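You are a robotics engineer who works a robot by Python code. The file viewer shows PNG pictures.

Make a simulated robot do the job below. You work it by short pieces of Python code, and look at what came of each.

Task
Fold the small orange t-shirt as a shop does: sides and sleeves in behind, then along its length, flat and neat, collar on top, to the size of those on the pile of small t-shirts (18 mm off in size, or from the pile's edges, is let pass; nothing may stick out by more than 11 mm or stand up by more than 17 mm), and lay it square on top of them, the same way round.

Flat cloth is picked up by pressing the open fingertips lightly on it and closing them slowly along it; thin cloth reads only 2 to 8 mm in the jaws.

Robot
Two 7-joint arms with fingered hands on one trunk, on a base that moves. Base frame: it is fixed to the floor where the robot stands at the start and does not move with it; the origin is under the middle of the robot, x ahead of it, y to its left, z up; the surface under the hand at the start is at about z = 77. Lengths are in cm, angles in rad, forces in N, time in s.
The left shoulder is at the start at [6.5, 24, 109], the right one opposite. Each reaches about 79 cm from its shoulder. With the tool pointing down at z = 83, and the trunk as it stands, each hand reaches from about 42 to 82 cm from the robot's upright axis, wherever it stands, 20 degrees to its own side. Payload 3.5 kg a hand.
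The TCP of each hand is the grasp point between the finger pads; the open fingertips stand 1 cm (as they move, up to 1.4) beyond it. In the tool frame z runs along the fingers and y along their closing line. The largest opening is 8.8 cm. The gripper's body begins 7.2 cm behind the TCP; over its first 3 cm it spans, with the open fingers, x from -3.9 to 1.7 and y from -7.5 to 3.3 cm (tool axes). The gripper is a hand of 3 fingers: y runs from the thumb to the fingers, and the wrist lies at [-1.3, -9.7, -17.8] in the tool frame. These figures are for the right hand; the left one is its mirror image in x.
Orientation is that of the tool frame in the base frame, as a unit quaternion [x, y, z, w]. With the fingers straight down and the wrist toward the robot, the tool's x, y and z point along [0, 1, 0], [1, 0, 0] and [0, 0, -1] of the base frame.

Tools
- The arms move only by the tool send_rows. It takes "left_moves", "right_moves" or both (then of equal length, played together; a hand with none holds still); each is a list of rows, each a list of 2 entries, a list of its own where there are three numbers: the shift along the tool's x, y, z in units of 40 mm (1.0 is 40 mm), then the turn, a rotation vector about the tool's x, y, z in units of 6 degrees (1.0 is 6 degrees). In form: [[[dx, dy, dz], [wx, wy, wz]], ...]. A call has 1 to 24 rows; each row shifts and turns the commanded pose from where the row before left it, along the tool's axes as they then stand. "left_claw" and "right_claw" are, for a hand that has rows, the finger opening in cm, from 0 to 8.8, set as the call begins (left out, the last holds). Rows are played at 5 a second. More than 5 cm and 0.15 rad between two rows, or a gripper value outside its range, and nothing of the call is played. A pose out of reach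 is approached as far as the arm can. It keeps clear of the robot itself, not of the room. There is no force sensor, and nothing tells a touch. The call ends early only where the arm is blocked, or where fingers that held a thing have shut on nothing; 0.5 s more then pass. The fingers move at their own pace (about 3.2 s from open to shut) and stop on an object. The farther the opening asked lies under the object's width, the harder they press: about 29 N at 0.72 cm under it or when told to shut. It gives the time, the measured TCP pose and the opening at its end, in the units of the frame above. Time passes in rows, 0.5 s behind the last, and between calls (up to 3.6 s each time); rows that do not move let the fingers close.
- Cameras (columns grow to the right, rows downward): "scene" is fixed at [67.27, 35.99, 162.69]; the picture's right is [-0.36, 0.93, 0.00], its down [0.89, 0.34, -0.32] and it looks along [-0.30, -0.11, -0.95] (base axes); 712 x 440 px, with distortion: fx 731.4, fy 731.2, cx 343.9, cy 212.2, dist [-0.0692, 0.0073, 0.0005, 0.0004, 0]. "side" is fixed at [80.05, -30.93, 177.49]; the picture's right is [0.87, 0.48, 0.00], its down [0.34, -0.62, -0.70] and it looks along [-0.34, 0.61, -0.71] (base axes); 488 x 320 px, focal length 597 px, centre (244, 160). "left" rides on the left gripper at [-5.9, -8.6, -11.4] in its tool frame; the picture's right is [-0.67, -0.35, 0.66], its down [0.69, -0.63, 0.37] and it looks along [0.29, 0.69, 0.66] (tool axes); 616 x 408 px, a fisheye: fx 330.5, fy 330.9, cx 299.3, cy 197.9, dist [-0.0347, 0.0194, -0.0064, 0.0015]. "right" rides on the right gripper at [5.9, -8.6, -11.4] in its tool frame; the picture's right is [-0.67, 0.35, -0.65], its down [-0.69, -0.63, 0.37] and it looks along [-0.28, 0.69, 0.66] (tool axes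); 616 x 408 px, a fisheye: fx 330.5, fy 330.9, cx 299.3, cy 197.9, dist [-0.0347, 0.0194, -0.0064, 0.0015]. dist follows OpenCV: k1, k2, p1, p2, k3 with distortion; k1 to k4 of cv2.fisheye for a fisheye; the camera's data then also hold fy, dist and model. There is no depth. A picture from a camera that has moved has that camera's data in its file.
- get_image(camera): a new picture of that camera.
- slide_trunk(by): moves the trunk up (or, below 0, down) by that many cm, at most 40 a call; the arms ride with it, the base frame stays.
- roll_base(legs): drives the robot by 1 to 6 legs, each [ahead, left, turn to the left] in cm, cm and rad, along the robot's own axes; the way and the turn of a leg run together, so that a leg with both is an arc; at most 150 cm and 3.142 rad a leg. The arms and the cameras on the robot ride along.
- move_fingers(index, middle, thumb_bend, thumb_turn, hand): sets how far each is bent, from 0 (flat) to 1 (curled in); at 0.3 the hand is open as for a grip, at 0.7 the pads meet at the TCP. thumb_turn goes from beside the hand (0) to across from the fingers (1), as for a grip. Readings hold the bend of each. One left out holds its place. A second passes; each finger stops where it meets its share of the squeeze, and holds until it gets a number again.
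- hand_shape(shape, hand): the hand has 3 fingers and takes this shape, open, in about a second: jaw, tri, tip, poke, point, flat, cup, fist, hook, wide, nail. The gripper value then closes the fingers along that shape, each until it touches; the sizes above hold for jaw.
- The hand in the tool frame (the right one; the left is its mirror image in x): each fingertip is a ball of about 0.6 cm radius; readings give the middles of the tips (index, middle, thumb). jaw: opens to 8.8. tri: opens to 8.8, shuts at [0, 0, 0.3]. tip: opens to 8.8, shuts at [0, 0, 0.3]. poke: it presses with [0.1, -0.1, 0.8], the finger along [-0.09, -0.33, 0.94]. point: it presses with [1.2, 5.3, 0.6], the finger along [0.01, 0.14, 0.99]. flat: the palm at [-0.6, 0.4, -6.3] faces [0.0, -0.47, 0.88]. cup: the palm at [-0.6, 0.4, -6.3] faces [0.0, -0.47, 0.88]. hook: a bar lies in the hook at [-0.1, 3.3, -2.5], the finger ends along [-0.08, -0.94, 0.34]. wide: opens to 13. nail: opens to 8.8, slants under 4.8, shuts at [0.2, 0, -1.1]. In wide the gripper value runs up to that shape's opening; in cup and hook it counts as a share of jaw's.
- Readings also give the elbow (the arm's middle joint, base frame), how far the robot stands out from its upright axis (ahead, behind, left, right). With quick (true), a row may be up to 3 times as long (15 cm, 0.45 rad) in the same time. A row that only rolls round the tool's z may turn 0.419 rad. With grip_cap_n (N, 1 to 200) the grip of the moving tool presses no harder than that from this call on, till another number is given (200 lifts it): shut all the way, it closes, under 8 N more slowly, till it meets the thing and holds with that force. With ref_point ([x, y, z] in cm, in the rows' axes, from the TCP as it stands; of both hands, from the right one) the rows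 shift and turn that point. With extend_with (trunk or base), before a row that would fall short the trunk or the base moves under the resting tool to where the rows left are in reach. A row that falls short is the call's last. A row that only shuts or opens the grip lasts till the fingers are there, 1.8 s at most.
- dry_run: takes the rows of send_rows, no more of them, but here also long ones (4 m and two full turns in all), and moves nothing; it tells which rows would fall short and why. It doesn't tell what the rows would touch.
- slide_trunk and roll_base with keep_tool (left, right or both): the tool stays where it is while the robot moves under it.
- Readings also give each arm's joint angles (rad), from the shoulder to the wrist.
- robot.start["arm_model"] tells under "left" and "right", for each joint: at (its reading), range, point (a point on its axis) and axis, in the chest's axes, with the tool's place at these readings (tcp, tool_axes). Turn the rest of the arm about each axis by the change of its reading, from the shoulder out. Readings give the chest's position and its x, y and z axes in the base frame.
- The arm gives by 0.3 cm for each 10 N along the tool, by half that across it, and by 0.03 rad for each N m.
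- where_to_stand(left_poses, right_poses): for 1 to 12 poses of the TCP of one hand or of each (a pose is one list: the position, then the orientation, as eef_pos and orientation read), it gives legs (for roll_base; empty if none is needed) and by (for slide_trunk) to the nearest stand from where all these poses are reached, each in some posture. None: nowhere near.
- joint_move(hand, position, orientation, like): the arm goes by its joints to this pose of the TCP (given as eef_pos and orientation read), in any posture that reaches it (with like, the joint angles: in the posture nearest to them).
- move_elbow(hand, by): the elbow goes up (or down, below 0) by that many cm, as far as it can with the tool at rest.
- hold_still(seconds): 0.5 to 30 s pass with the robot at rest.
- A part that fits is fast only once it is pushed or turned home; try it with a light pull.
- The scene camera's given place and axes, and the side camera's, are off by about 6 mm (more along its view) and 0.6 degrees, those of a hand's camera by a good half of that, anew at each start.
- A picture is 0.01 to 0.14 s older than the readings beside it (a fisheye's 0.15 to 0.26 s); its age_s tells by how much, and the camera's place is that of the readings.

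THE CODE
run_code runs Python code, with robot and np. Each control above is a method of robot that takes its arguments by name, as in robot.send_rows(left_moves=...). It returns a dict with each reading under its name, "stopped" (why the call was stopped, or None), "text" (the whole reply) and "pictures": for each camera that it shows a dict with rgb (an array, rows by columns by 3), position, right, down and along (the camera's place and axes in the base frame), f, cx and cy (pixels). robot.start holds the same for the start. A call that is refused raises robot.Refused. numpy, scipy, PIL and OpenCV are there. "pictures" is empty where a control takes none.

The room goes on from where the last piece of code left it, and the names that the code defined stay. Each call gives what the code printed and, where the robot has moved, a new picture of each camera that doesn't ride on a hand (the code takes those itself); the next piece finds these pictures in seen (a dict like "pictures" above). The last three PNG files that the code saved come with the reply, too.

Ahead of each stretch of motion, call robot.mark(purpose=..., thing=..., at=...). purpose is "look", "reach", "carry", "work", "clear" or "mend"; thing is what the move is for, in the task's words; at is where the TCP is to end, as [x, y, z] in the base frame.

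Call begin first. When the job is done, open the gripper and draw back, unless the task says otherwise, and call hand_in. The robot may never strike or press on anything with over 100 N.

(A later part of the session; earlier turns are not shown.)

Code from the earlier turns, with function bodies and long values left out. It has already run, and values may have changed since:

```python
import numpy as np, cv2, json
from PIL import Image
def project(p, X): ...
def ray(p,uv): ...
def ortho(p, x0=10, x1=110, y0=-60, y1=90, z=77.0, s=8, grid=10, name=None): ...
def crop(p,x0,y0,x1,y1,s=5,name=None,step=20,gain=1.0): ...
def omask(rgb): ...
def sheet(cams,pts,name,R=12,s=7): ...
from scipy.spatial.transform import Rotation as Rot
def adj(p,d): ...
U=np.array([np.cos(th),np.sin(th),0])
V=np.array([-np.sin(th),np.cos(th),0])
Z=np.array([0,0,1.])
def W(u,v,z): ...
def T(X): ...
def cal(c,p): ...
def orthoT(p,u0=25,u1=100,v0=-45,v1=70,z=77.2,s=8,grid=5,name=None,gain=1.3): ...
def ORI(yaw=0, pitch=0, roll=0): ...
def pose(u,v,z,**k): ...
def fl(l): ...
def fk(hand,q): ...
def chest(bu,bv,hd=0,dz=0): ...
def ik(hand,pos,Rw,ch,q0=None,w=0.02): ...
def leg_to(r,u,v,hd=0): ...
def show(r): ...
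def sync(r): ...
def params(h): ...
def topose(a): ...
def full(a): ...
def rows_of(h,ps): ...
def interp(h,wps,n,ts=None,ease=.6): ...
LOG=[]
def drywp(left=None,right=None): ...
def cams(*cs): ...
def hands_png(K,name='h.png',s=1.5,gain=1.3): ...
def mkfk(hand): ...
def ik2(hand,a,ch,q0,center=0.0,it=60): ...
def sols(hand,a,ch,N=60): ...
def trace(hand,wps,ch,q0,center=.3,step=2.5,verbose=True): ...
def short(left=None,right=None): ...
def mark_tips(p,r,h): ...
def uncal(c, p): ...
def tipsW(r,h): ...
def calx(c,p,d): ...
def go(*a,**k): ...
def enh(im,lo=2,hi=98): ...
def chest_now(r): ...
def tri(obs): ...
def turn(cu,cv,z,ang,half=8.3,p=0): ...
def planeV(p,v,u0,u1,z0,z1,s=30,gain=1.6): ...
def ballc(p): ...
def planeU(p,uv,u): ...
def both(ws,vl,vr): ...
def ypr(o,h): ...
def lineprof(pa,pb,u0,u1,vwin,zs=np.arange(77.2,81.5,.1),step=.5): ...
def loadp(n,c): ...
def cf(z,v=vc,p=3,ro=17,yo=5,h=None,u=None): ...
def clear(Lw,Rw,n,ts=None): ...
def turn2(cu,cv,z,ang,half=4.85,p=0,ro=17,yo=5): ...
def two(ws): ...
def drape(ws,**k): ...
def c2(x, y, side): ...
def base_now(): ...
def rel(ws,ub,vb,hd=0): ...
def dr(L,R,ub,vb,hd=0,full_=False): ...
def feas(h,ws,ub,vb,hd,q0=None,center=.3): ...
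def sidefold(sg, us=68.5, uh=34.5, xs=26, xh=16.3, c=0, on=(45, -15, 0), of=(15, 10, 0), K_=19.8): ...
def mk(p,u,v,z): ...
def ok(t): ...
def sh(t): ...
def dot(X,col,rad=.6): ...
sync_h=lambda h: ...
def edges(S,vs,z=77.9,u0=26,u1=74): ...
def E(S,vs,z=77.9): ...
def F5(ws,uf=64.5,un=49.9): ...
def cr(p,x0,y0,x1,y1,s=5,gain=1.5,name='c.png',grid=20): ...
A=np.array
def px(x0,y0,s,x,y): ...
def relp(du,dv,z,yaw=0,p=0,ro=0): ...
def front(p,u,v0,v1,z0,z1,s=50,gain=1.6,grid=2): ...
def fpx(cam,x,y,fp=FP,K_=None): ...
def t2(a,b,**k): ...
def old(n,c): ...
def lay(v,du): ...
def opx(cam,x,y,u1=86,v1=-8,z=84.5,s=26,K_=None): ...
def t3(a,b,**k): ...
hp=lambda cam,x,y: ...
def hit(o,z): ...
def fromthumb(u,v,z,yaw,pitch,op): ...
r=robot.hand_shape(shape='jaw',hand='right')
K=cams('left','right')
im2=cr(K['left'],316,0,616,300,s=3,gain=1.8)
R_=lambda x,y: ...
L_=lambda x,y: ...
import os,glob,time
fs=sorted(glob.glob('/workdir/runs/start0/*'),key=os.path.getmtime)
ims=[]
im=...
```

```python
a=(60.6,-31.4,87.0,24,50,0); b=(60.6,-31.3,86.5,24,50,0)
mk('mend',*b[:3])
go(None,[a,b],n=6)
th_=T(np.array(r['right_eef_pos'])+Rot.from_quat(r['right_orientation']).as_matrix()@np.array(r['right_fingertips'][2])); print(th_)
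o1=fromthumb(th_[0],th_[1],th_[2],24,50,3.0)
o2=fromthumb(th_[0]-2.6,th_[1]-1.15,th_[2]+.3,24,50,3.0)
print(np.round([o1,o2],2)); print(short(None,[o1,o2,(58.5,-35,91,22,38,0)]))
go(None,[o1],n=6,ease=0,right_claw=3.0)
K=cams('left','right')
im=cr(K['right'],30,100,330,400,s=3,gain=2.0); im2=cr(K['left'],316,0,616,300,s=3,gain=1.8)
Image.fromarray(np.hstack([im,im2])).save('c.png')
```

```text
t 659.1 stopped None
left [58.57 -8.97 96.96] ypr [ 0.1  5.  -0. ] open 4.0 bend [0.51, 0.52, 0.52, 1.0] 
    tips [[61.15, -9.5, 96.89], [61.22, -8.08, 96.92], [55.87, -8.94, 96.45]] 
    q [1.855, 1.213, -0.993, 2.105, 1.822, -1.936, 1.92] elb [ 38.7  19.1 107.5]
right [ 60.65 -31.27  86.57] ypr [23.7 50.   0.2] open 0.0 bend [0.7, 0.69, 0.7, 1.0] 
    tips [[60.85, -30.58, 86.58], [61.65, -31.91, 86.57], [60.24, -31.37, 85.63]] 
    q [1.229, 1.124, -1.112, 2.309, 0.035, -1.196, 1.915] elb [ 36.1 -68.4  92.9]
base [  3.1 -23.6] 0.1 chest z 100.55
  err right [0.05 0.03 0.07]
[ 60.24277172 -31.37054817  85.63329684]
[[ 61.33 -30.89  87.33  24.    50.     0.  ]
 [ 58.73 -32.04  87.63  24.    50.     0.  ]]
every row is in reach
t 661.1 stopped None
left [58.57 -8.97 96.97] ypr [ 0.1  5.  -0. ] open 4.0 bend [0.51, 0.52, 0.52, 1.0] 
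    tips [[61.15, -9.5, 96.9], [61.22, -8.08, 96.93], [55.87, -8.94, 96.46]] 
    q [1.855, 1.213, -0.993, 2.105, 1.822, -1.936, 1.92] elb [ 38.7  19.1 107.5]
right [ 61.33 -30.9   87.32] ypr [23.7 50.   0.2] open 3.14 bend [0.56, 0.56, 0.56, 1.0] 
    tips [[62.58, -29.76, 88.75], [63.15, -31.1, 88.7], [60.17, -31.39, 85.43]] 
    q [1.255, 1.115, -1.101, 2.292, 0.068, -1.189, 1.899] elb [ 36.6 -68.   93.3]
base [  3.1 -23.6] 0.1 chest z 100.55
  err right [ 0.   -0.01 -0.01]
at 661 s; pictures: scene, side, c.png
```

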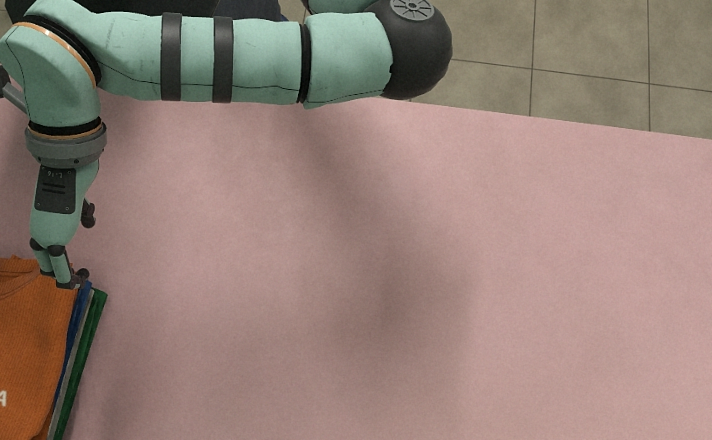

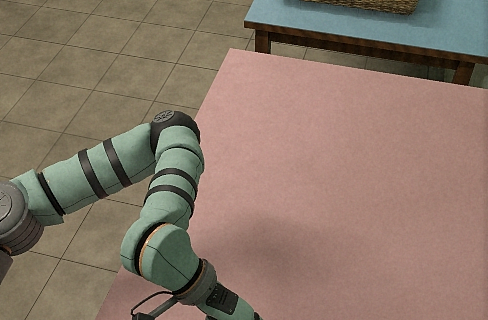

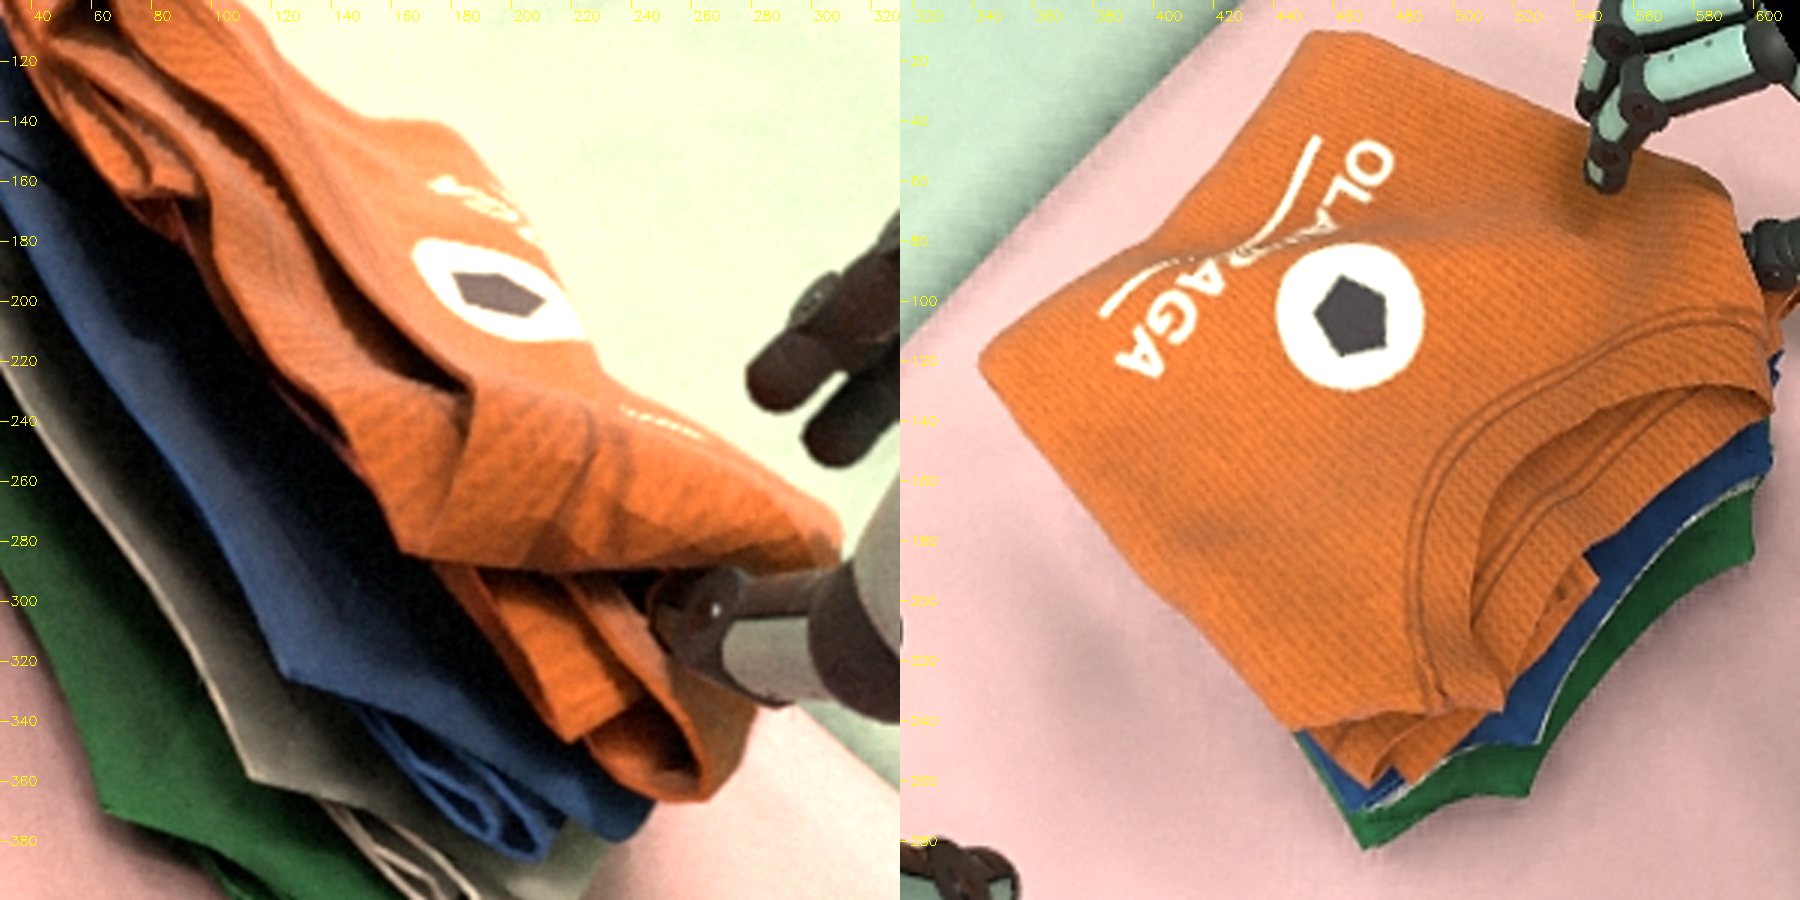

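```python
o2=fromthumb(57.4,-32.4,85.8,24,50,3.0)
e=(58.6,-37.5,97,0,5,0)
print(short(None,[o2,(58.3,-34.5,91,16,35,0),e]))
mk('clear',*e[:3])
go(None,[o2],n=5,ease=.3)
go(None,[(58.3,-34.5,91,16,35,0),e],n=11)
K=cams('left','right')
def both(z=85.3,name='o.png',K_=None):
    K_=K_ or K
    a=orthoT(K_['left'],52,86,-38,-8,z=z,s=26,grid=2,gain=1.6); b=orthoT(K_['right'],52,86,-38,-8,z=z,s=26,grid=2,gain=1.6)
    Image.fromarray(np.hstack([a,b])).save(name)
both(84.5); hands_png(K,'h.png',gain=1.6)
```

```text
every row is in reach
t 662.8 stopped None
left [58.55 -8.97 96.97] ypr [ 0.1  5.  -0. ] open 4.0 bend [0.51, 0.52, 0.52, 1.0] 
    tips [[61.13, -9.49, 96.9], [61.2, -8.07, 96.93], [55.85, -8.93, 96.46]] 
    q [1.852, 1.211, -0.995, 2.105, 1.819, -1.934, 1.918] elb [ 38.7  19.1 107.6]
right [ 58.48 -31.91  87.51] ypr [23.7 50.   0.2] open 3.14 bend [0.56, 0.56, 0.56, 1.0] 
    tips [[59.72, -30.77, 88.94], [60.3, -32.12, 88.89], [57.31, -32.4, 85.62]] 
    q [1.21, 1.168, -1.096, 2.4, 0.066, -1.251, 1.923] elb [ 35.2 -69.3  93.5]
base [  3.1 -23.6] 0.1 chest z 100.64
  err right [-0.01  0.    0.02]
t 665.4 stopped None
left [58.56 -8.97 96.97] ypr [ 0.1  5.  -0. ] open 4.0 bend [0.51, 0.52, 0.52, 1.0] 
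    tips [[61.14, -9.5, 96.9], [61.21, -8.08, 96.93], [55.86, -8.93, 96.46]] 
    q [1.859, 1.213, -0.993, 2.107, 1.824, -1.937, 1.922] elb [ 38.7  19.1 107.5]
right [ 58.56 -37.52  97.08] ypr [ 0.2  5.  -0.1] open 3.12 bend [0.56, 0.56, 0.56, 1.0] 
    tips [[60.7, -36.97, 96.96], [60.66, -38.43, 96.95], [56.33, -37.51, 96.63]] 
    q [1.904, 1.216, -1.047, 2.101, 1.822, -1.902, 1.916] elb [ 38.6 -65.7 108.4]
base [  3.1 -23.6] 0.1 chest z 100.49
  err right [-0.04 -0.02  0.08]
at 665 s; pictures: scene, side, o.png, h.png
```

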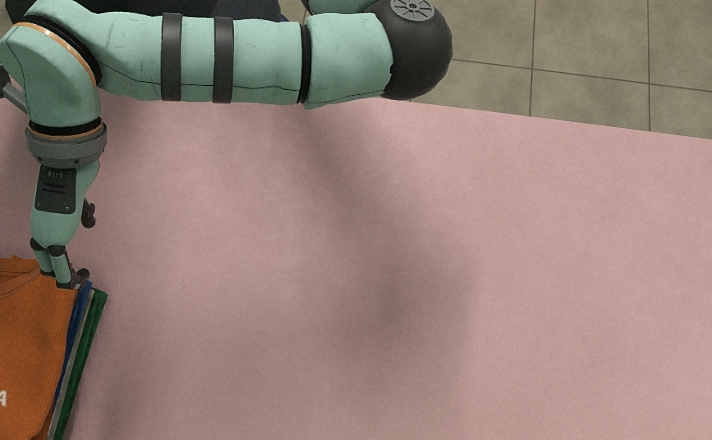

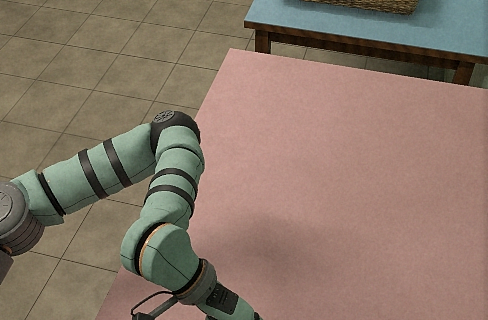

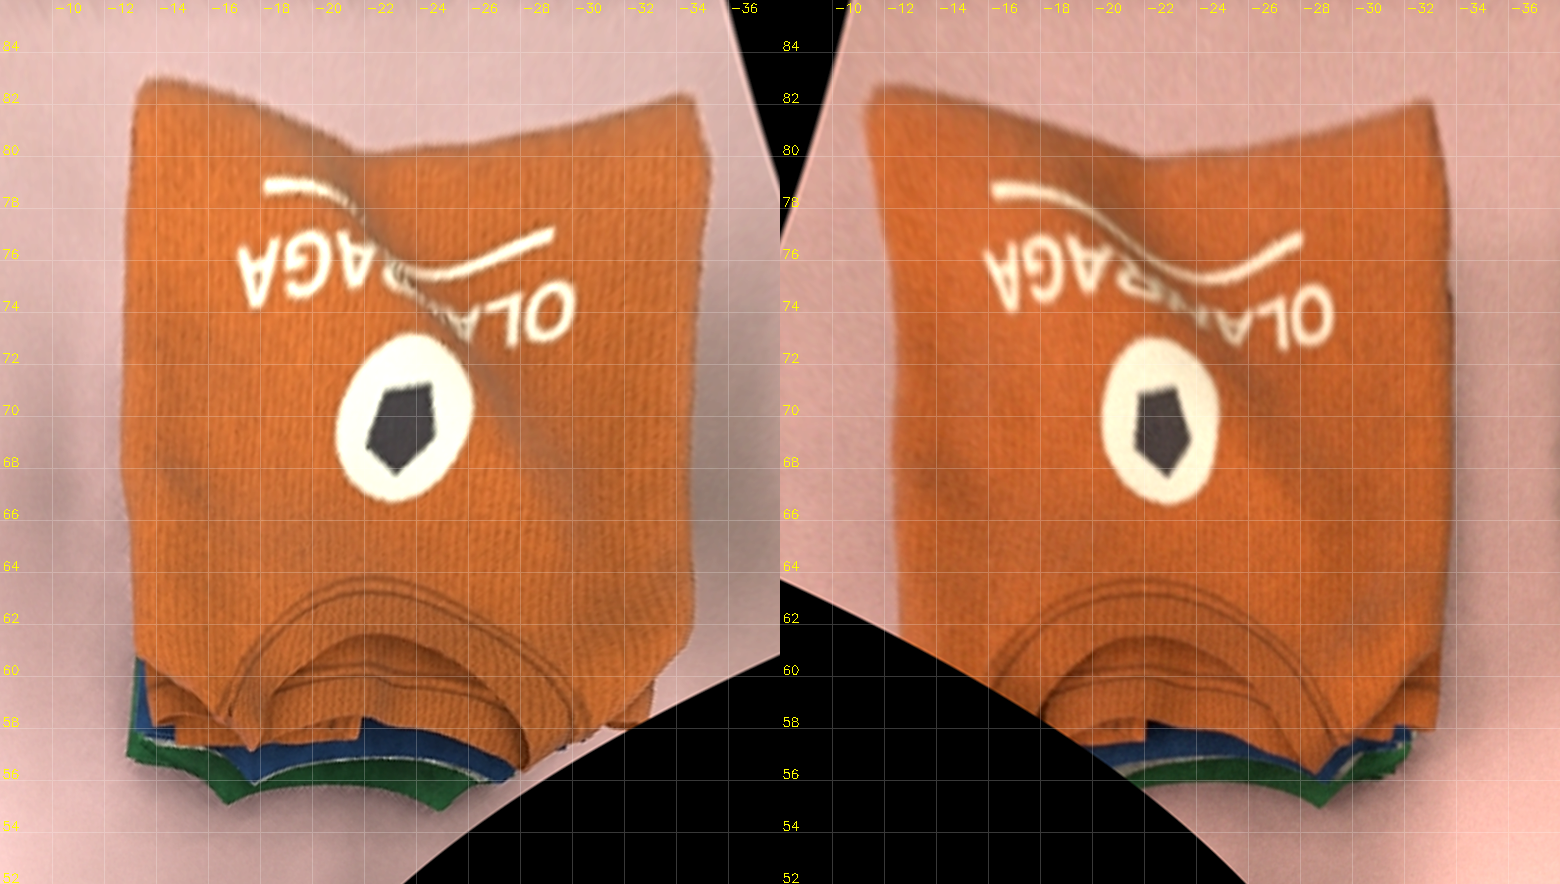

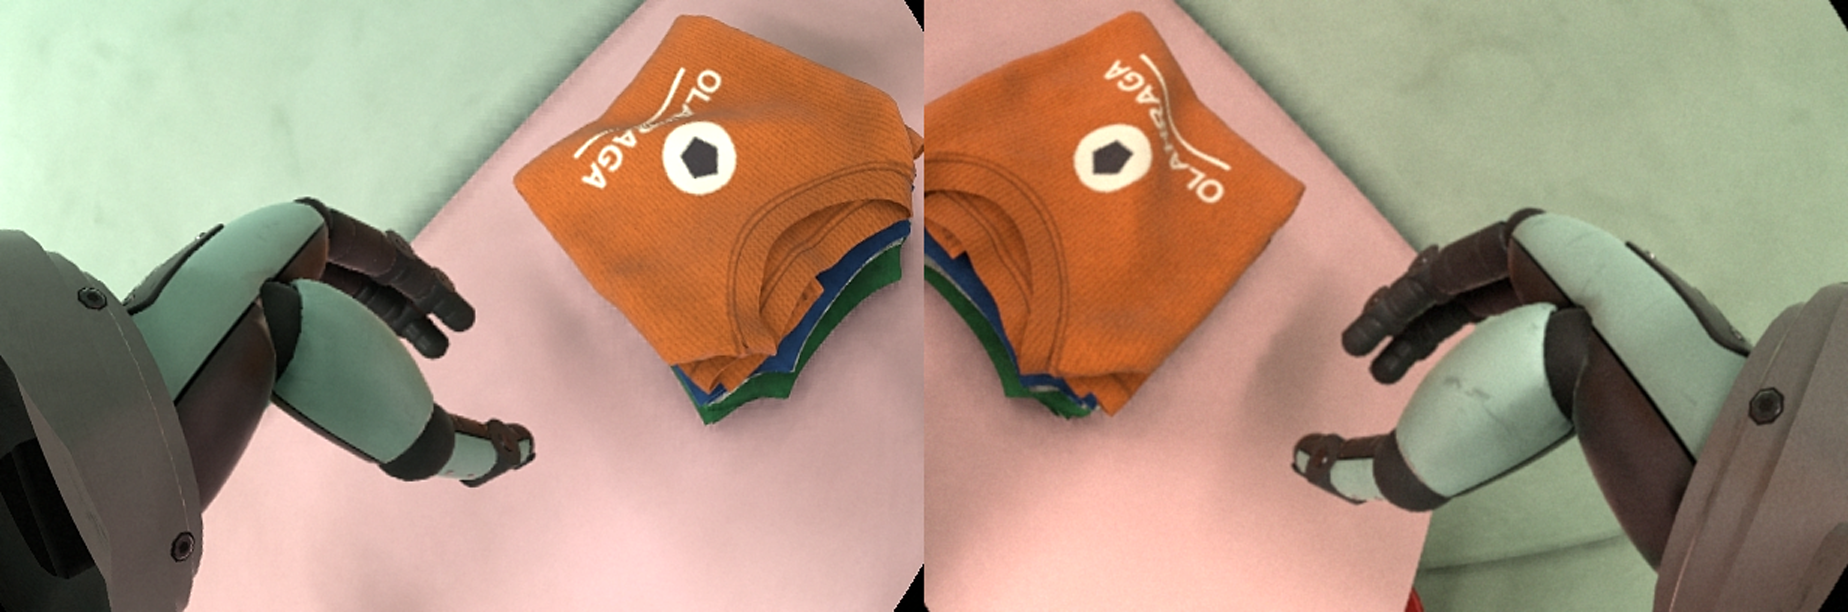

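```python
from scipy import ndimage as ndi
def og(p,z,u0=54,u1=84,v0=-36,v1=-10,s=12):
    us=u1-(np.arange(int((u1-u0)*s))+.5)/s; vs=v1-(np.arange(int((v1-v0)*s))+.5)/s
    Vv,Uu=np.meshgrid(vs,us)
    uv=project(p,Uu[...,None]*U+Vv[...,None]*V+z*Z).astype(np.float32)
    g=p['rgb'].astype(np.float32)@A([.4,.5,.1],np.float32)
    return cv2.remap(g,uv[...,0],uv[...,1],cv2.INTER_CUBIC)
def sweep(pa,pb,name='d.png',win=9,s=12):
    zs=np.arange(83,89.01,.1); C=[]
    for z in zs:
        a=np.log(og(pa,z,s=s).clip(5)); b=np.log(og(pb,z,s=s).clip(5))
        a=ndi.gaussian_filter(a,.7)-ndi.gaussian_filter(a,4); b=ndi.gaussian_filter(b,.7)-ndi.gaussian_filter(b,4)
        a=np.tanh(a/.02); b=np.tanh(b/.02)
        C.append(ndi.gaussian_filter(a*b,win)/np.sqrt(ndi.gaussian_filter(a*a,win)*ndi.gaussian_filter(b*b,win)+1e-9))
    C=A(C); H=zs[C.argmax(0)]; Q=C.max(0)
    im=cv2.applyColorMap(((H-83)/6*255).astype(np.uint8),cv2.COLORMAP_TURBO)[...,::-1].copy(); im[Q<.3]//=4
    im=cv2.resize(im,None,fx=3,fy=3,interpolation=cv2.INTER_NEAREST)
    for u in range(56,83,2):
        for v in range(-34,-11,2):
            i,j=int((84-u)*s),int((-10-v)*s)
            if Q[i,j]>.3: cv2.putText(im,f'{H[i,j]:.1f}',(j*3-18,i*3+4),0,.5,(0,0,0),1)
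        cv2.putText(im,str(u),(0,int((84-u)*s*3)+4),0,.5,(255,255,255),1)
    for v in range(-34,-11,2): cv2.putText(im,str(v),(int((-10-v)*s*3)-14,14),0,.5,(255,255,255),1)
    Image.fromarray(im).save(name); return H,Q
H,Q=sweep(K['left'],K['right'])
for n,a,b in [('FL',(150,80),(880,87)),('FR',(690,96),(1428,101)),('mid',(370,152),(1150,158)),('ball',(402,425),(1162,428)),('A',(257,304),(1012,307)),('O',(552,310),(1313,315)),('line L',(266,187),(994,191)),('line R',(552,234),(1302,238)),('fcollar',(375,635),(1148,636)),('Rtip',(528,770),(1315,772)),('Rcorner',(692,642),(1432,650))]:
    print(n,t3(a,b))
```

```text
FL (array([ 79.29, -13.88,  86.9 ]), [0.5, 0.5])
FR (array([ 79.33, -32.81,  86.51]), [0.3, 0.3])
mid (array([ 80.02, -22.21,  84.52]), [0.6, 0.6])
ball (array([ 68.7 , -23.08,  85.51]), [0.3, 0.3])
A (array([ 72.88, -17.72,  85.76]), [0.3, 0.3])
O (array([ 72.96, -28.62,  85.45]), [0.5, 0.6])
line L (array([ 75.58, -17.87,  86.96]), [0.2, 0.2])
line R (array([ 75.14, -28.3 ,  85.98]), [0.3, 0.3])
fcollar (array([ 61.36, -22.3 ,  84.87]), [0.1, 0.1])
Rtip (array([ 56.46, -28.52,  84.13]), [0.5, 0.6])
Rcorner (array([ 60.15, -32.96,  86.42]), [1.2, 1.3])
at 665 s; pictures: d.png
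```

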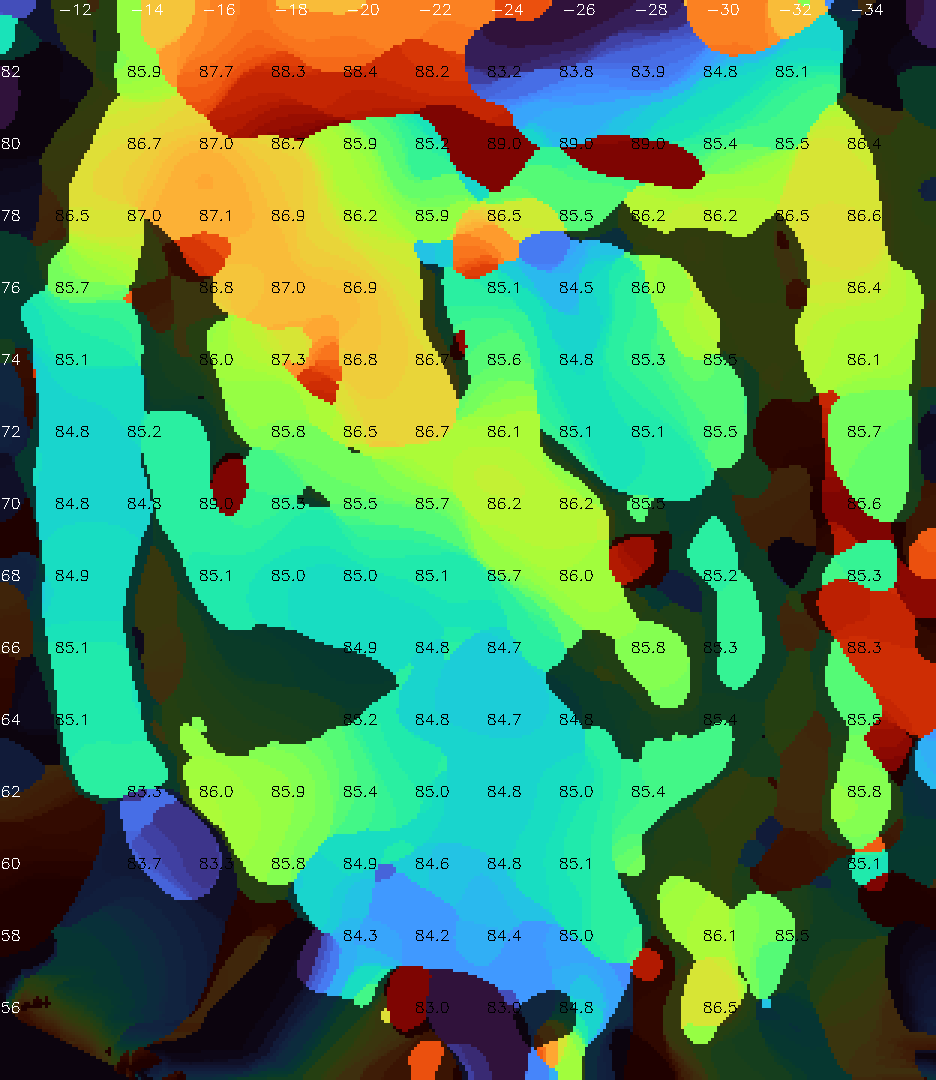

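```python
for p in (10,15,20,25):
    L=[(72,-15,92.5,-12,p,0),(76.2,-16.6,88.2,-15,p,0),(77.9,-16.1,85.5,-15,p,0),(78.0,-16.1,85.05,-15,p,0),(80.3,-15,85.05,-15,p,0)]
    R=[(72,-31.6,92.5,12,p,0),(75.4,-30.0,87.4,15,p,0),(77.9,-30.6,85.5,15,p,0),(78.0,-30.6,85.05,15,p,0),(80.3,-31.6,85.05,15,p,0)]
    print(p,short(L,R))
```

```text
10 every row is in reach
15 every row is in reach
20 every row is in reach
25 every row is in reach
at 665 s; pictures: scene, side
```

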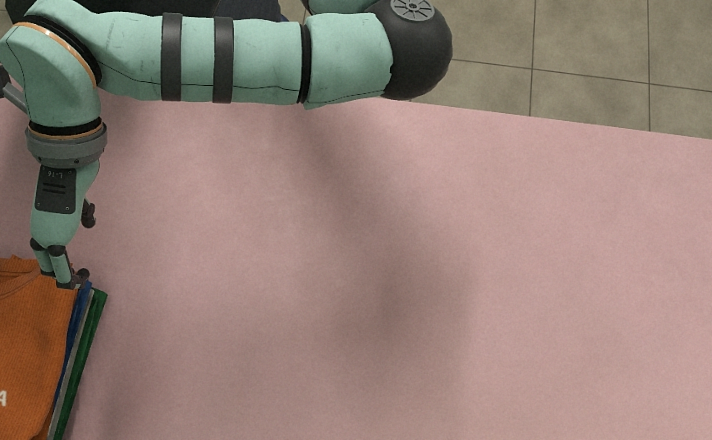

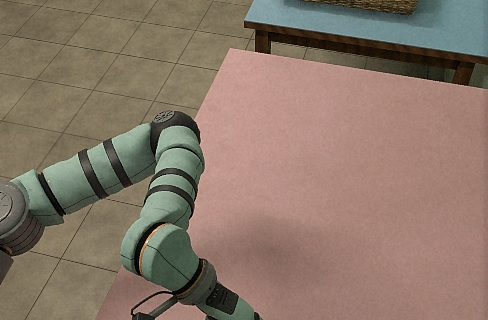

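```python
print(params('left'),params('right'))
p=10
mk('work',78,-30.6,85.4)
go([(70,-14.5,93.5,-10,p,0),(75.6,-16.6,89.2,-15,p,0)],[(70,-32,93.5,10,p,0),(74.6,-30.0,88.4,15,p,0)],n=12,left_claw=0,right_claw=0,ease=.5)
go([(76.2,-16.6,88.1,-15,p,0),(77.9,-16.1,85.7,-15,p,0),(78.0,-16.1,85.25,-15,p,0)],[(75.4,-30.0,87.3,15,p,0),(77.9,-30.6,85.7,15,p,0),(78.0,-30.6,85.25,15,p,0)],n=9,ease=.3)
K=cams('left','right'); both(84.5); hands_png(K,'h.png',gain=1.6)
```

```text
[ 5.85000000e+01 -9.00000000e+00  9.70000000e+01  3.20220712e-15
  5.00000000e+00  4.23355935e-17] [ 5.86000000e+01 -3.75000000e+01  9.70000000e+01  6.22024898e-17
  5.00000000e+00 -1.69809967e-17]
t 668.3 stopped None
left [ 75.64 -16.53  89.08] ypr [-15.    9.6  -0. ] open 0.0 bend [0.7, 0.71, 0.72, 1.0] 
    tips [[75.95, -17.19, 88.73], [76.03, -15.55, 88.8], [75.38, -16.32, 88.95]] 
    q [1.684, 0.757, -0.953, 1.391, 1.307, -1.398, 1.14] elb [45.   9.2 99. ]
right [ 74.6  -29.96  88.41] ypr [15.1  9.8 -0.1] open 0.0 bend [0.7, 0.71, 0.72, 1.0] 
    tips [[74.94, -29.36, 88.11], [74.96, -30.72, 88.12], [74.31, -30.09, 88.27]] 
    q [1.693, 0.784, -1.009, 1.452, 1.3, -1.377, 1.199] elb [ 44.8 -56.7  99.4]
base [  3.1 -23.6] 0.1 chest z 100.48
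  err left [ 0.04  0.07 -0.12]
  err right [-0.    0.04  0.01]
t 670.5 stopped None
left [ 78.08 -16.04  85.21] ypr [-15.1   9.7   0.1] open 0.0 bend [0.72, 0.72, 0.76, 1.0] 
    tips [[77.84, -16.56, 85.01], [78.35, -15.05, 84.95], [78.45, -15.97, 85.43]] 
    q [1.639, 0.698, -0.962, 1.258, 1.229, -1.269, 1.03] elb [45.2  8.  97.1]
right [ 77.98 -30.52  85.32] ypr [15.2  9.9 -0. ] open 0.0 bend [0.72, 0.72, 0.75, 1.0] 
    tips [[77.89, -30.01, 85.18], [78.08, -31.53, 85.15], [78.47, -30.49, 85.52]] 
    q [1.663, 0.709, -1.011, 1.262, 1.243, -1.243, 1.049] elb [ 45.2 -54.9  97.8]
base [  3.1 -23.6] 0.1 chest z 100.48
  err left [ 0.08  0.06 -0.04]
  err right [-0.02  0.08  0.07]
at 671 s; pictures: scene, side, o.png, h.png
```

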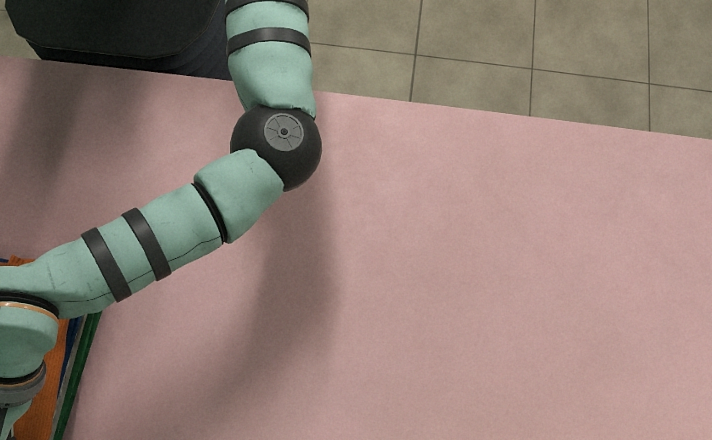

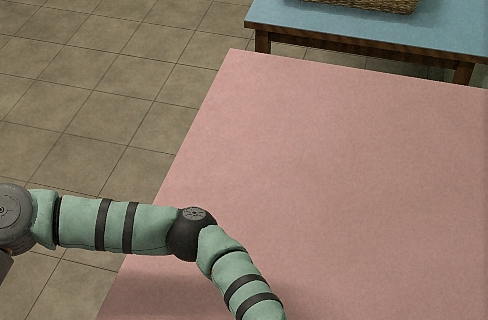

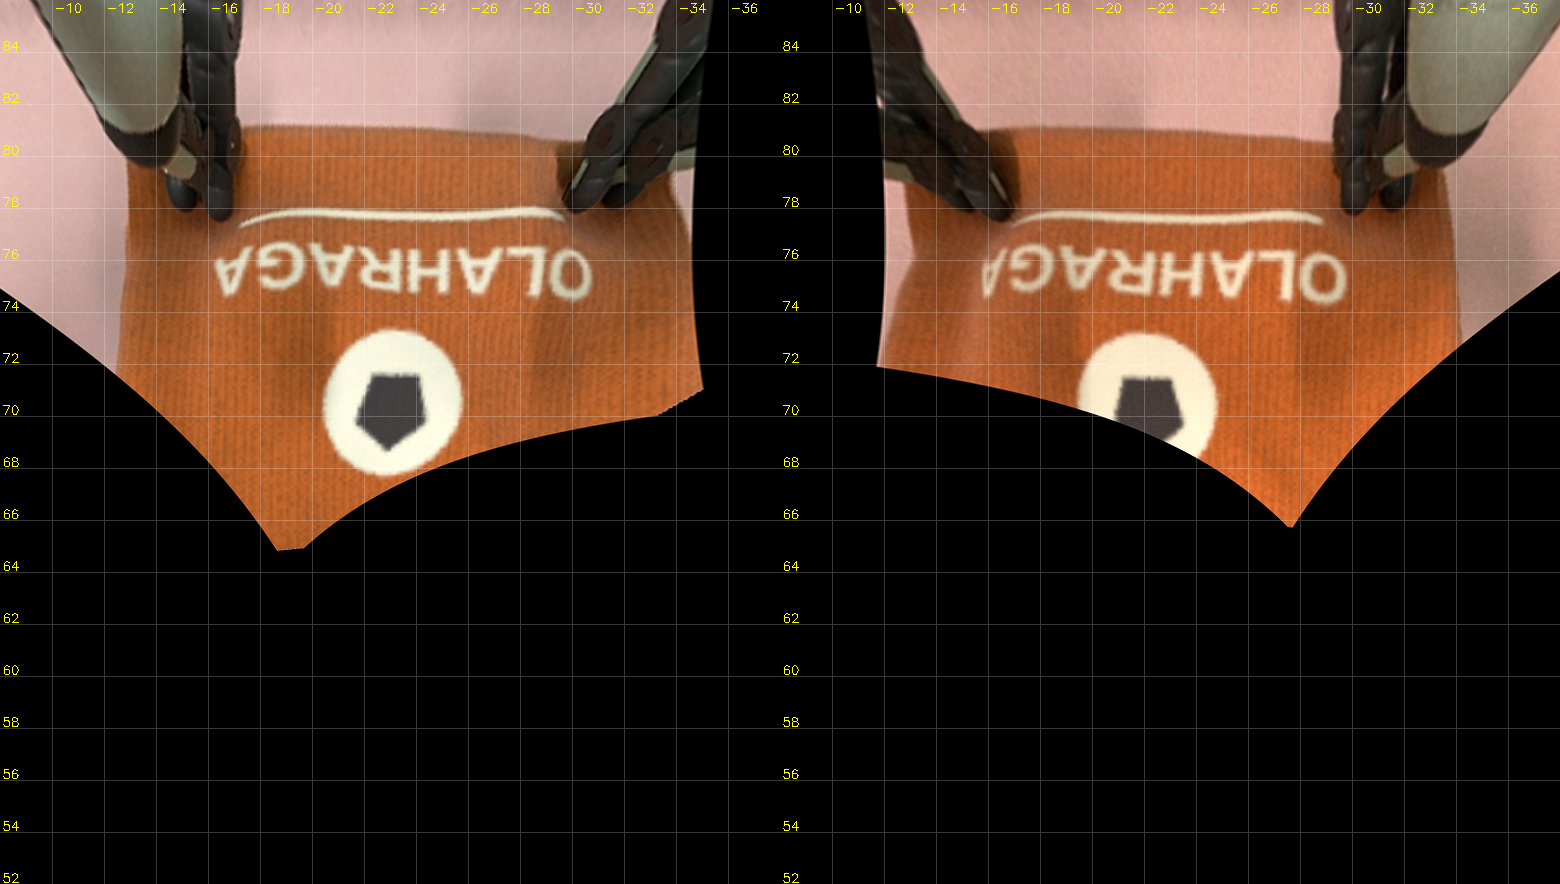

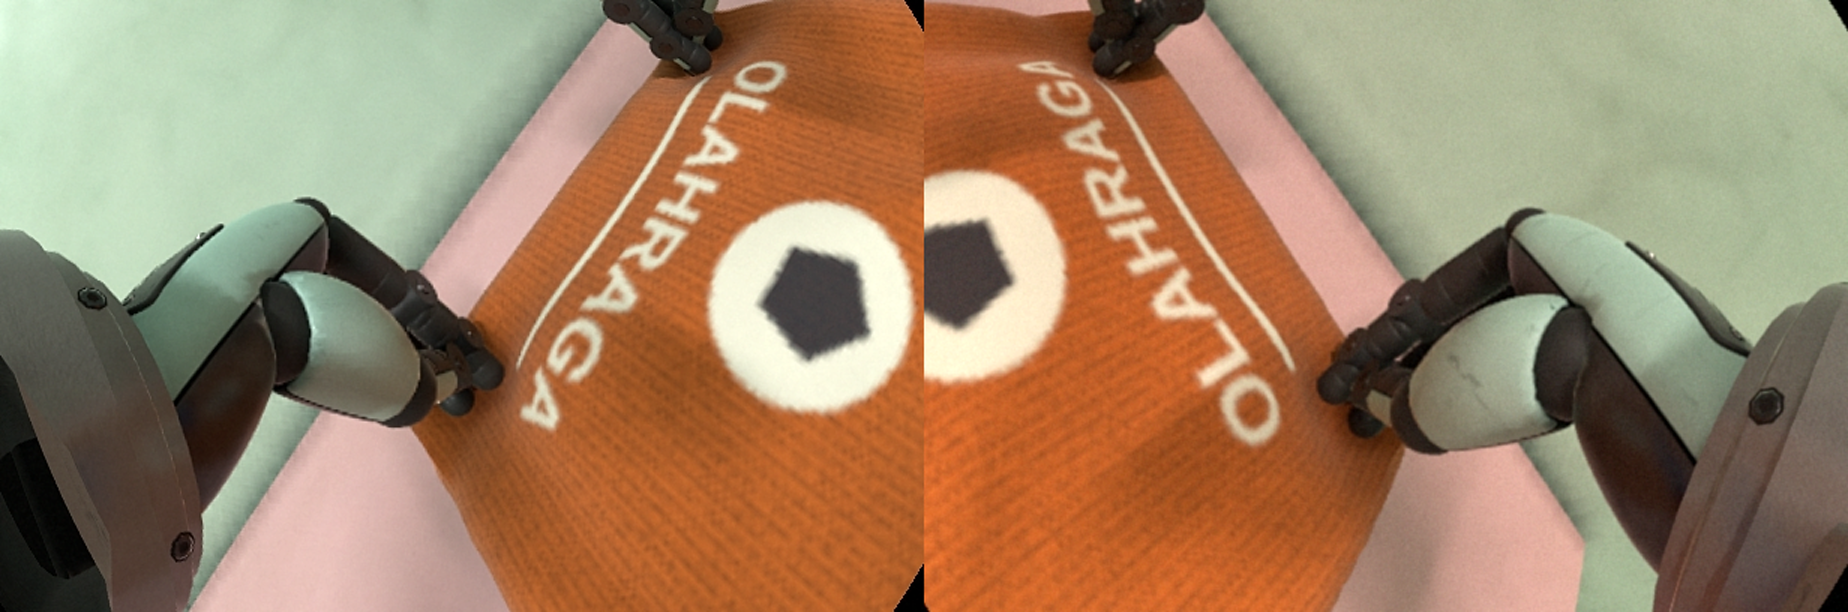

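```python
H,Q=sweep(K['left'],K['right'],win=7)
for n,a,b in [('ball',(392,412),(1149,414)),('A',(229,296),(988,297)),('O',(572,273),(1326,278)),('line L',(240,226),(1014,226)),('line R',(563,220),(1322,221))]:
    print(n,t3(a,b))
```

```text
ball (array([ 69.78, -22.69,  85.48]), [0.0, 0.0])
A (array([ 73.92, -16.98,  85.38]), [0.2, 0.2])
O (array([ 74.49, -28.84,  85.59]), [0.9, 1.1])
line L (array([ 77.04, -17.27,  84.77]), [0.1, 0.1])
line R (array([ 76.56, -28.73,  85.42]), [0.1, 0.1])
at 671 s; pictures: d.png
```

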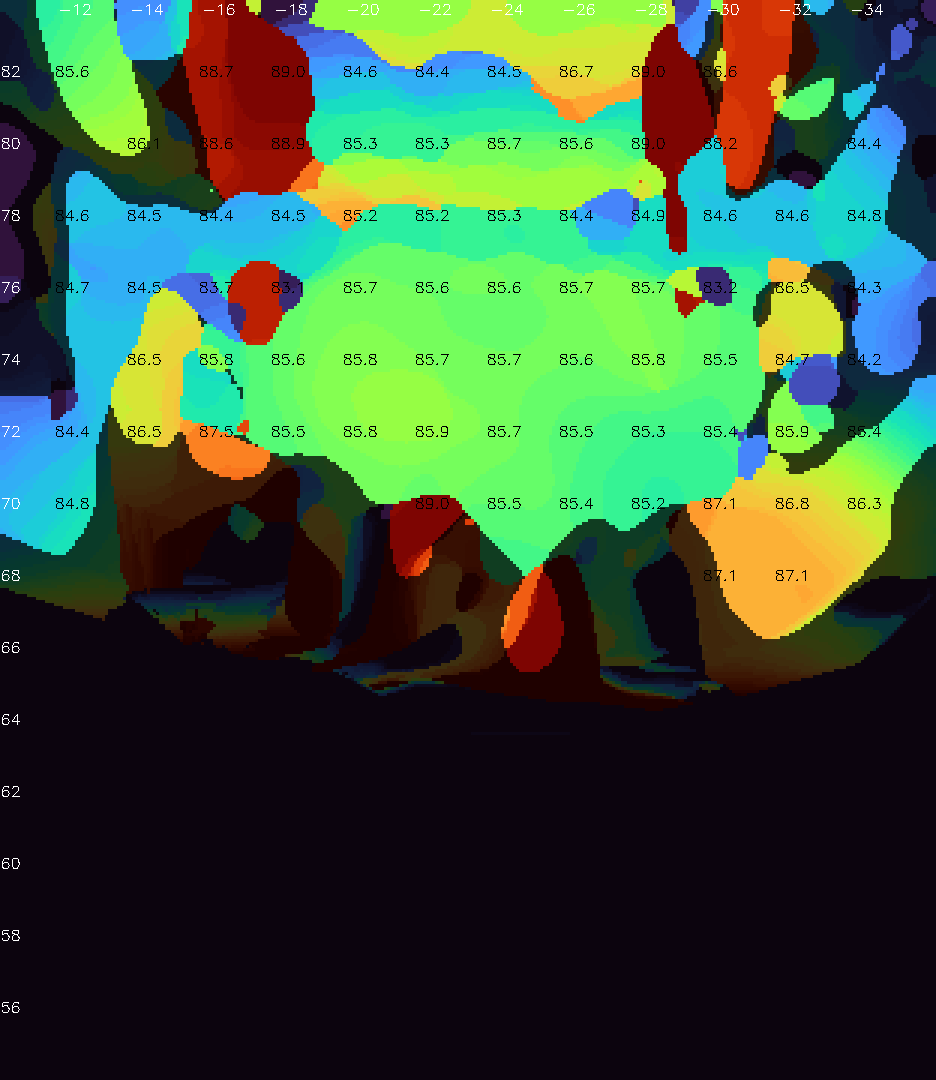

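```python
mk('work',78.6,-30.6,84.8)
go([(78.4,-16.1,84.9,-15,10,0),(78.5,-16.1,84.7,-15,10,0)],[(78.5,-30.6,84.95,15,10,0),(78.7,-30.6,84.7,15,10,0)],n=5,hold=4)
go([(78.5,-16.1,86.5,-15,10,0),(78.8,-15.6,89,-15,10,0)],[(78.7,-30.6,86.5,15,10,0),(78.8,-31.1,89,15,10,0)],n=7)
K=cams('left','right'); both(84.5); H,Q=sweep(K['left'],K['right'],win=7)
```

```text
t 673.5 stopped None
left [ 78.44 -16.12  84.86] ypr [-15.    9.7  -0. ] open 0.0 bend [0.73, 0.72, 0.76, 1.0] 
    tips [[78.12, -16.57, 84.78], [78.64, -15.08, 84.67], [78.99, -16.19, 85.15]] 
    q [1.639, 0.682, -0.963, 1.225, 1.222, -1.25, 1.011] elb [45.3  7.5 96.9]
right [ 78.67 -30.54  84.84] ypr [15.1  9.9 -0. ] open 0.0 bend [0.72, 0.73, 0.75, 1.0] 
    tips [[78.48, -30.1, 84.67], [78.63, -31.49, 84.72], [79.45, -30.49, 85.17]] 
    q [1.663, 0.686, -1.011, 1.21, 1.236, -1.215, 1.012] elb [ 45.4 -54.3  97.6]
base [  3.1 -23.6] 0.1 chest z 100.5
  err left [-0.06 -0.02  0.16]
  err right [-0.03  0.06  0.14]
t 675.6 stopped None
left [ 78.87 -15.54  88.94] ypr [-15.    9.7  -0. ] open 0.0 bend [0.71, 0.71, 0.75, 1.0] 
    tips [[78.74, -16.33, 88.74], [79.19, -14.55, 88.62], [79.25, -15.5, 89.21]] 
    q [1.702, 0.7, -0.93, 1.206, 1.304, -1.321, 0.983] elb [45.5  7.5 99. ]
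right [ 78.88 -31.07  89.05] ypr [15.1  9.9 -0.1] open 0.0 bend [0.72, 0.74, 0.7, 1.0] 
    tips [[78.82, -30.34, 88.97], [78.66, -32.02, 89.13], [79.68, -30.84, 89.24]] 
    q [1.726, 0.709, -0.976, 1.204, 1.318, -1.293, 0.993] elb [ 45.5 -54.4  99.7]
base [  3.1 -23.6] 0.1 chest z 100.47
  err left [ 0.07  0.06 -0.06]
  err right [0.08 0.03 0.05]
at 676 s; pictures: scene, side, o.png, d.png
```

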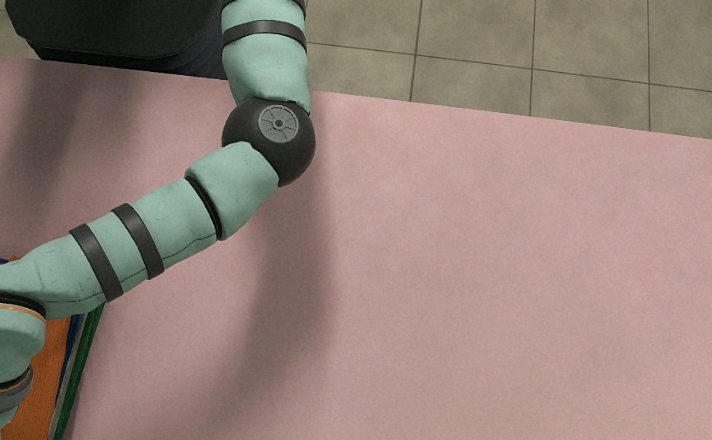

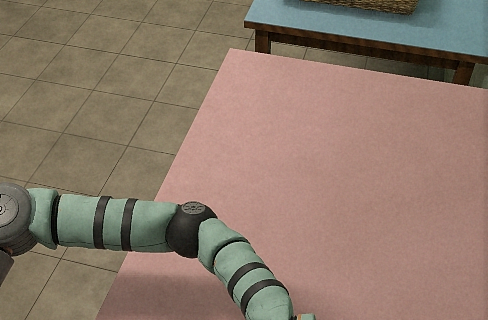

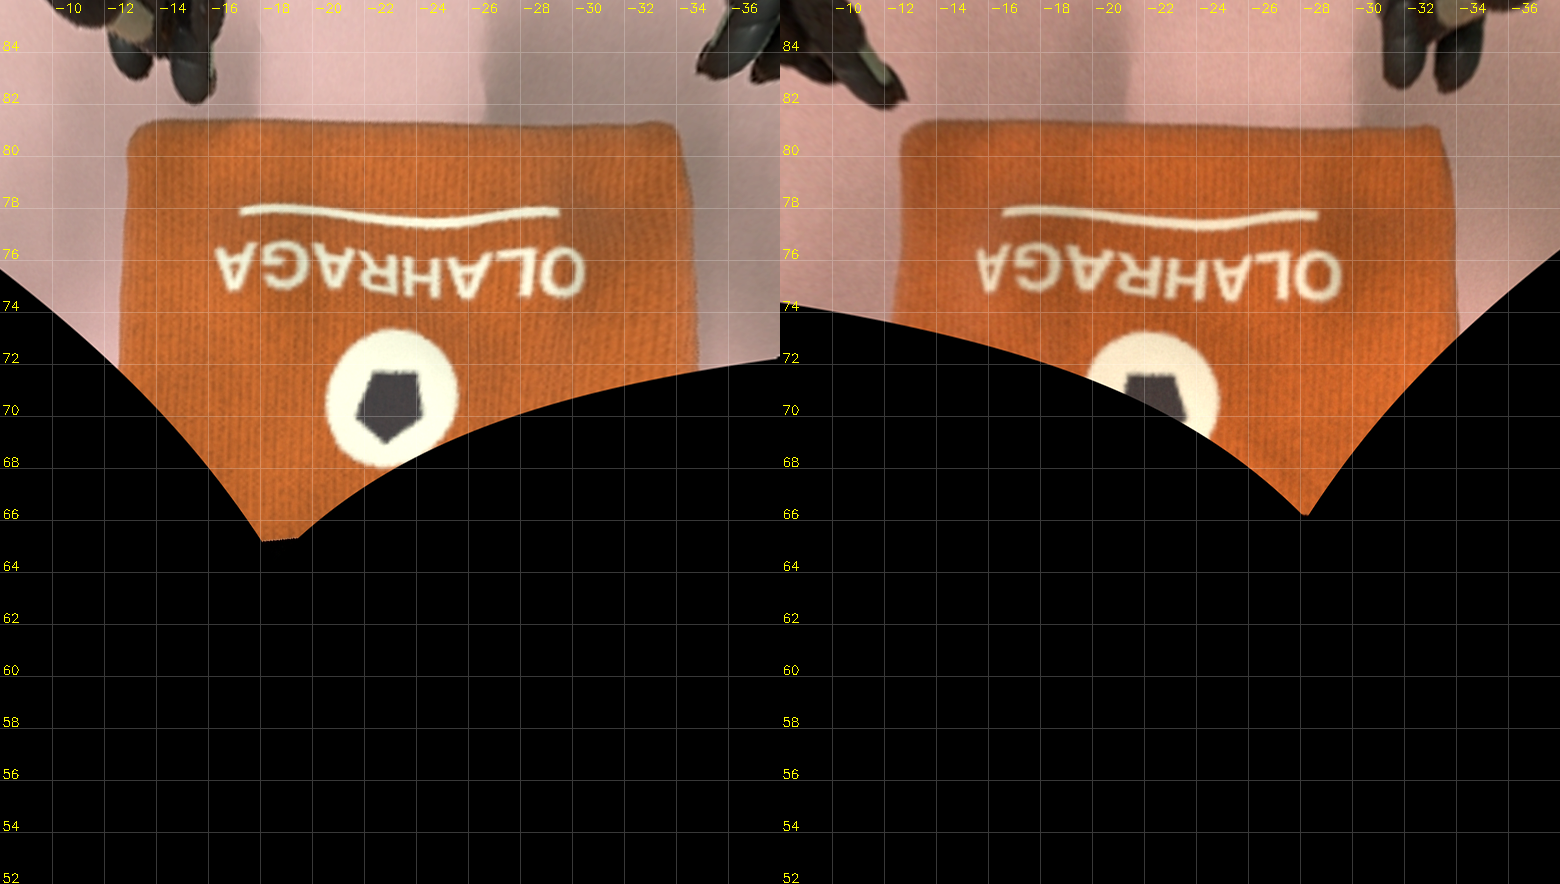

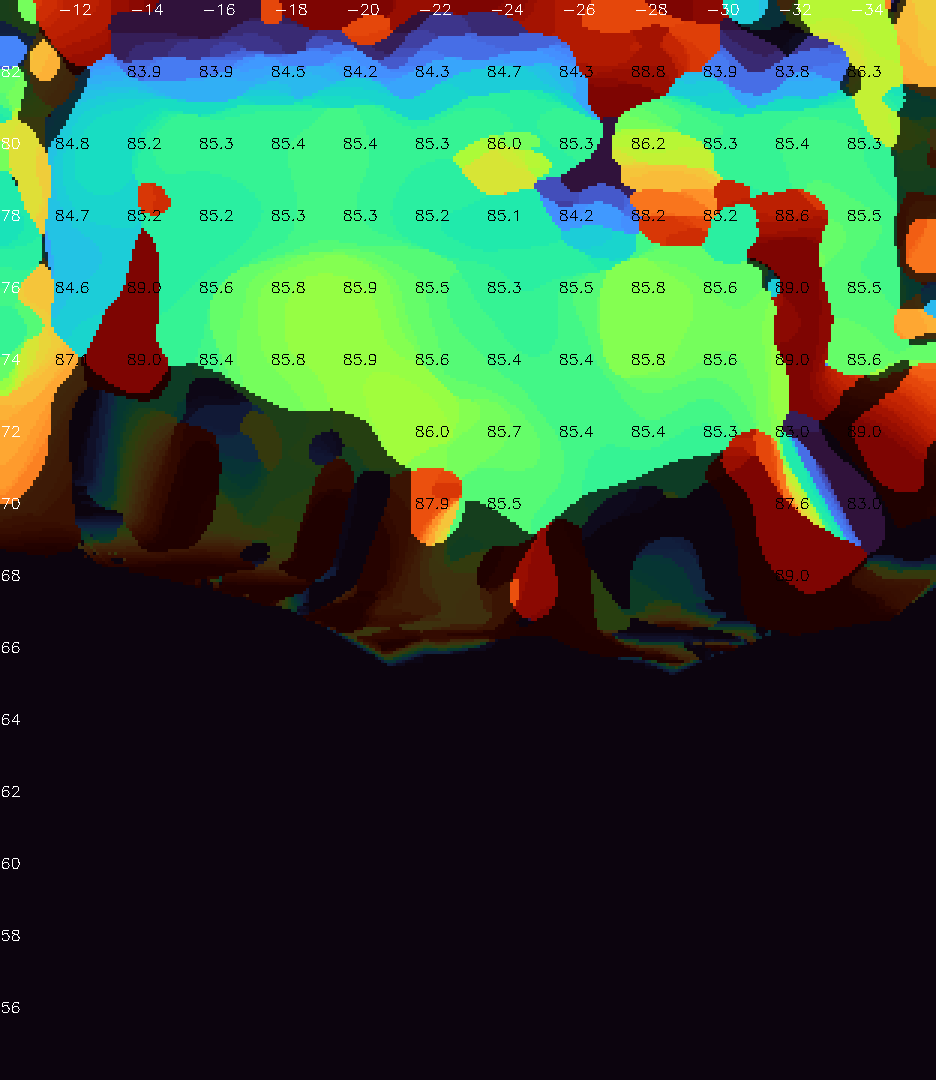

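```python
L=[(72,-13.5,94,-8,8,0),(59.5,-12,95,0,5,0)]; R=[(72,-33,94,8,8,0),(59.5,-34.5,95,0,5,0)]
print(short(L,R))
mk('reach',59.5,-34.5,95)
go(L,R,n=12,left_claw=2.0,right_claw=2.0)
K=cams('left','right'); both(84.5); H,Q=sweep(K['left'],K['right'],win=7); hands_png(K,'h.png',gain=1.6)
```

```text
every row is in reach
t 678.6 stopped None
left [ 59.56 -11.97  94.99] ypr [-0.   4.8 -0.2] open 2.02 bend [0.61, 0.6, 0.6, 1.0] 
    tips [[61.16, -12.53, 94.91], [61.16, -11.11, 94.76], [57.87, -11.99, 94.63]] 
    q [1.838, 1.094, -1.016, 2.061, 1.763, -1.97, 1.983] elb [ 41.   16.5 106.1]
right [ 59.5  -34.49  94.99] ypr [ 0.1  5.3 -0.1] open 2.24 bend [0.61, 0.61, 0.6, 1.0] 
    tips [[61.18, -33.94, 94.79], [61.11, -35.54, 94.81], [57.94, -34.51, 94.66]] 
    q [1.892, 1.105, -1.084, 2.066, 1.747, -1.92, 1.986] elb [ 40.8 -63.3 107.3]
base [  3.1 -23.6] 0.1 chest z 100.47
  err left [ 0.06  0.03 -0.01]
  err right [ 0.    0.01 -0.01]
at 679 s; pictures: scene, side, o.png, d.png, h.png
```

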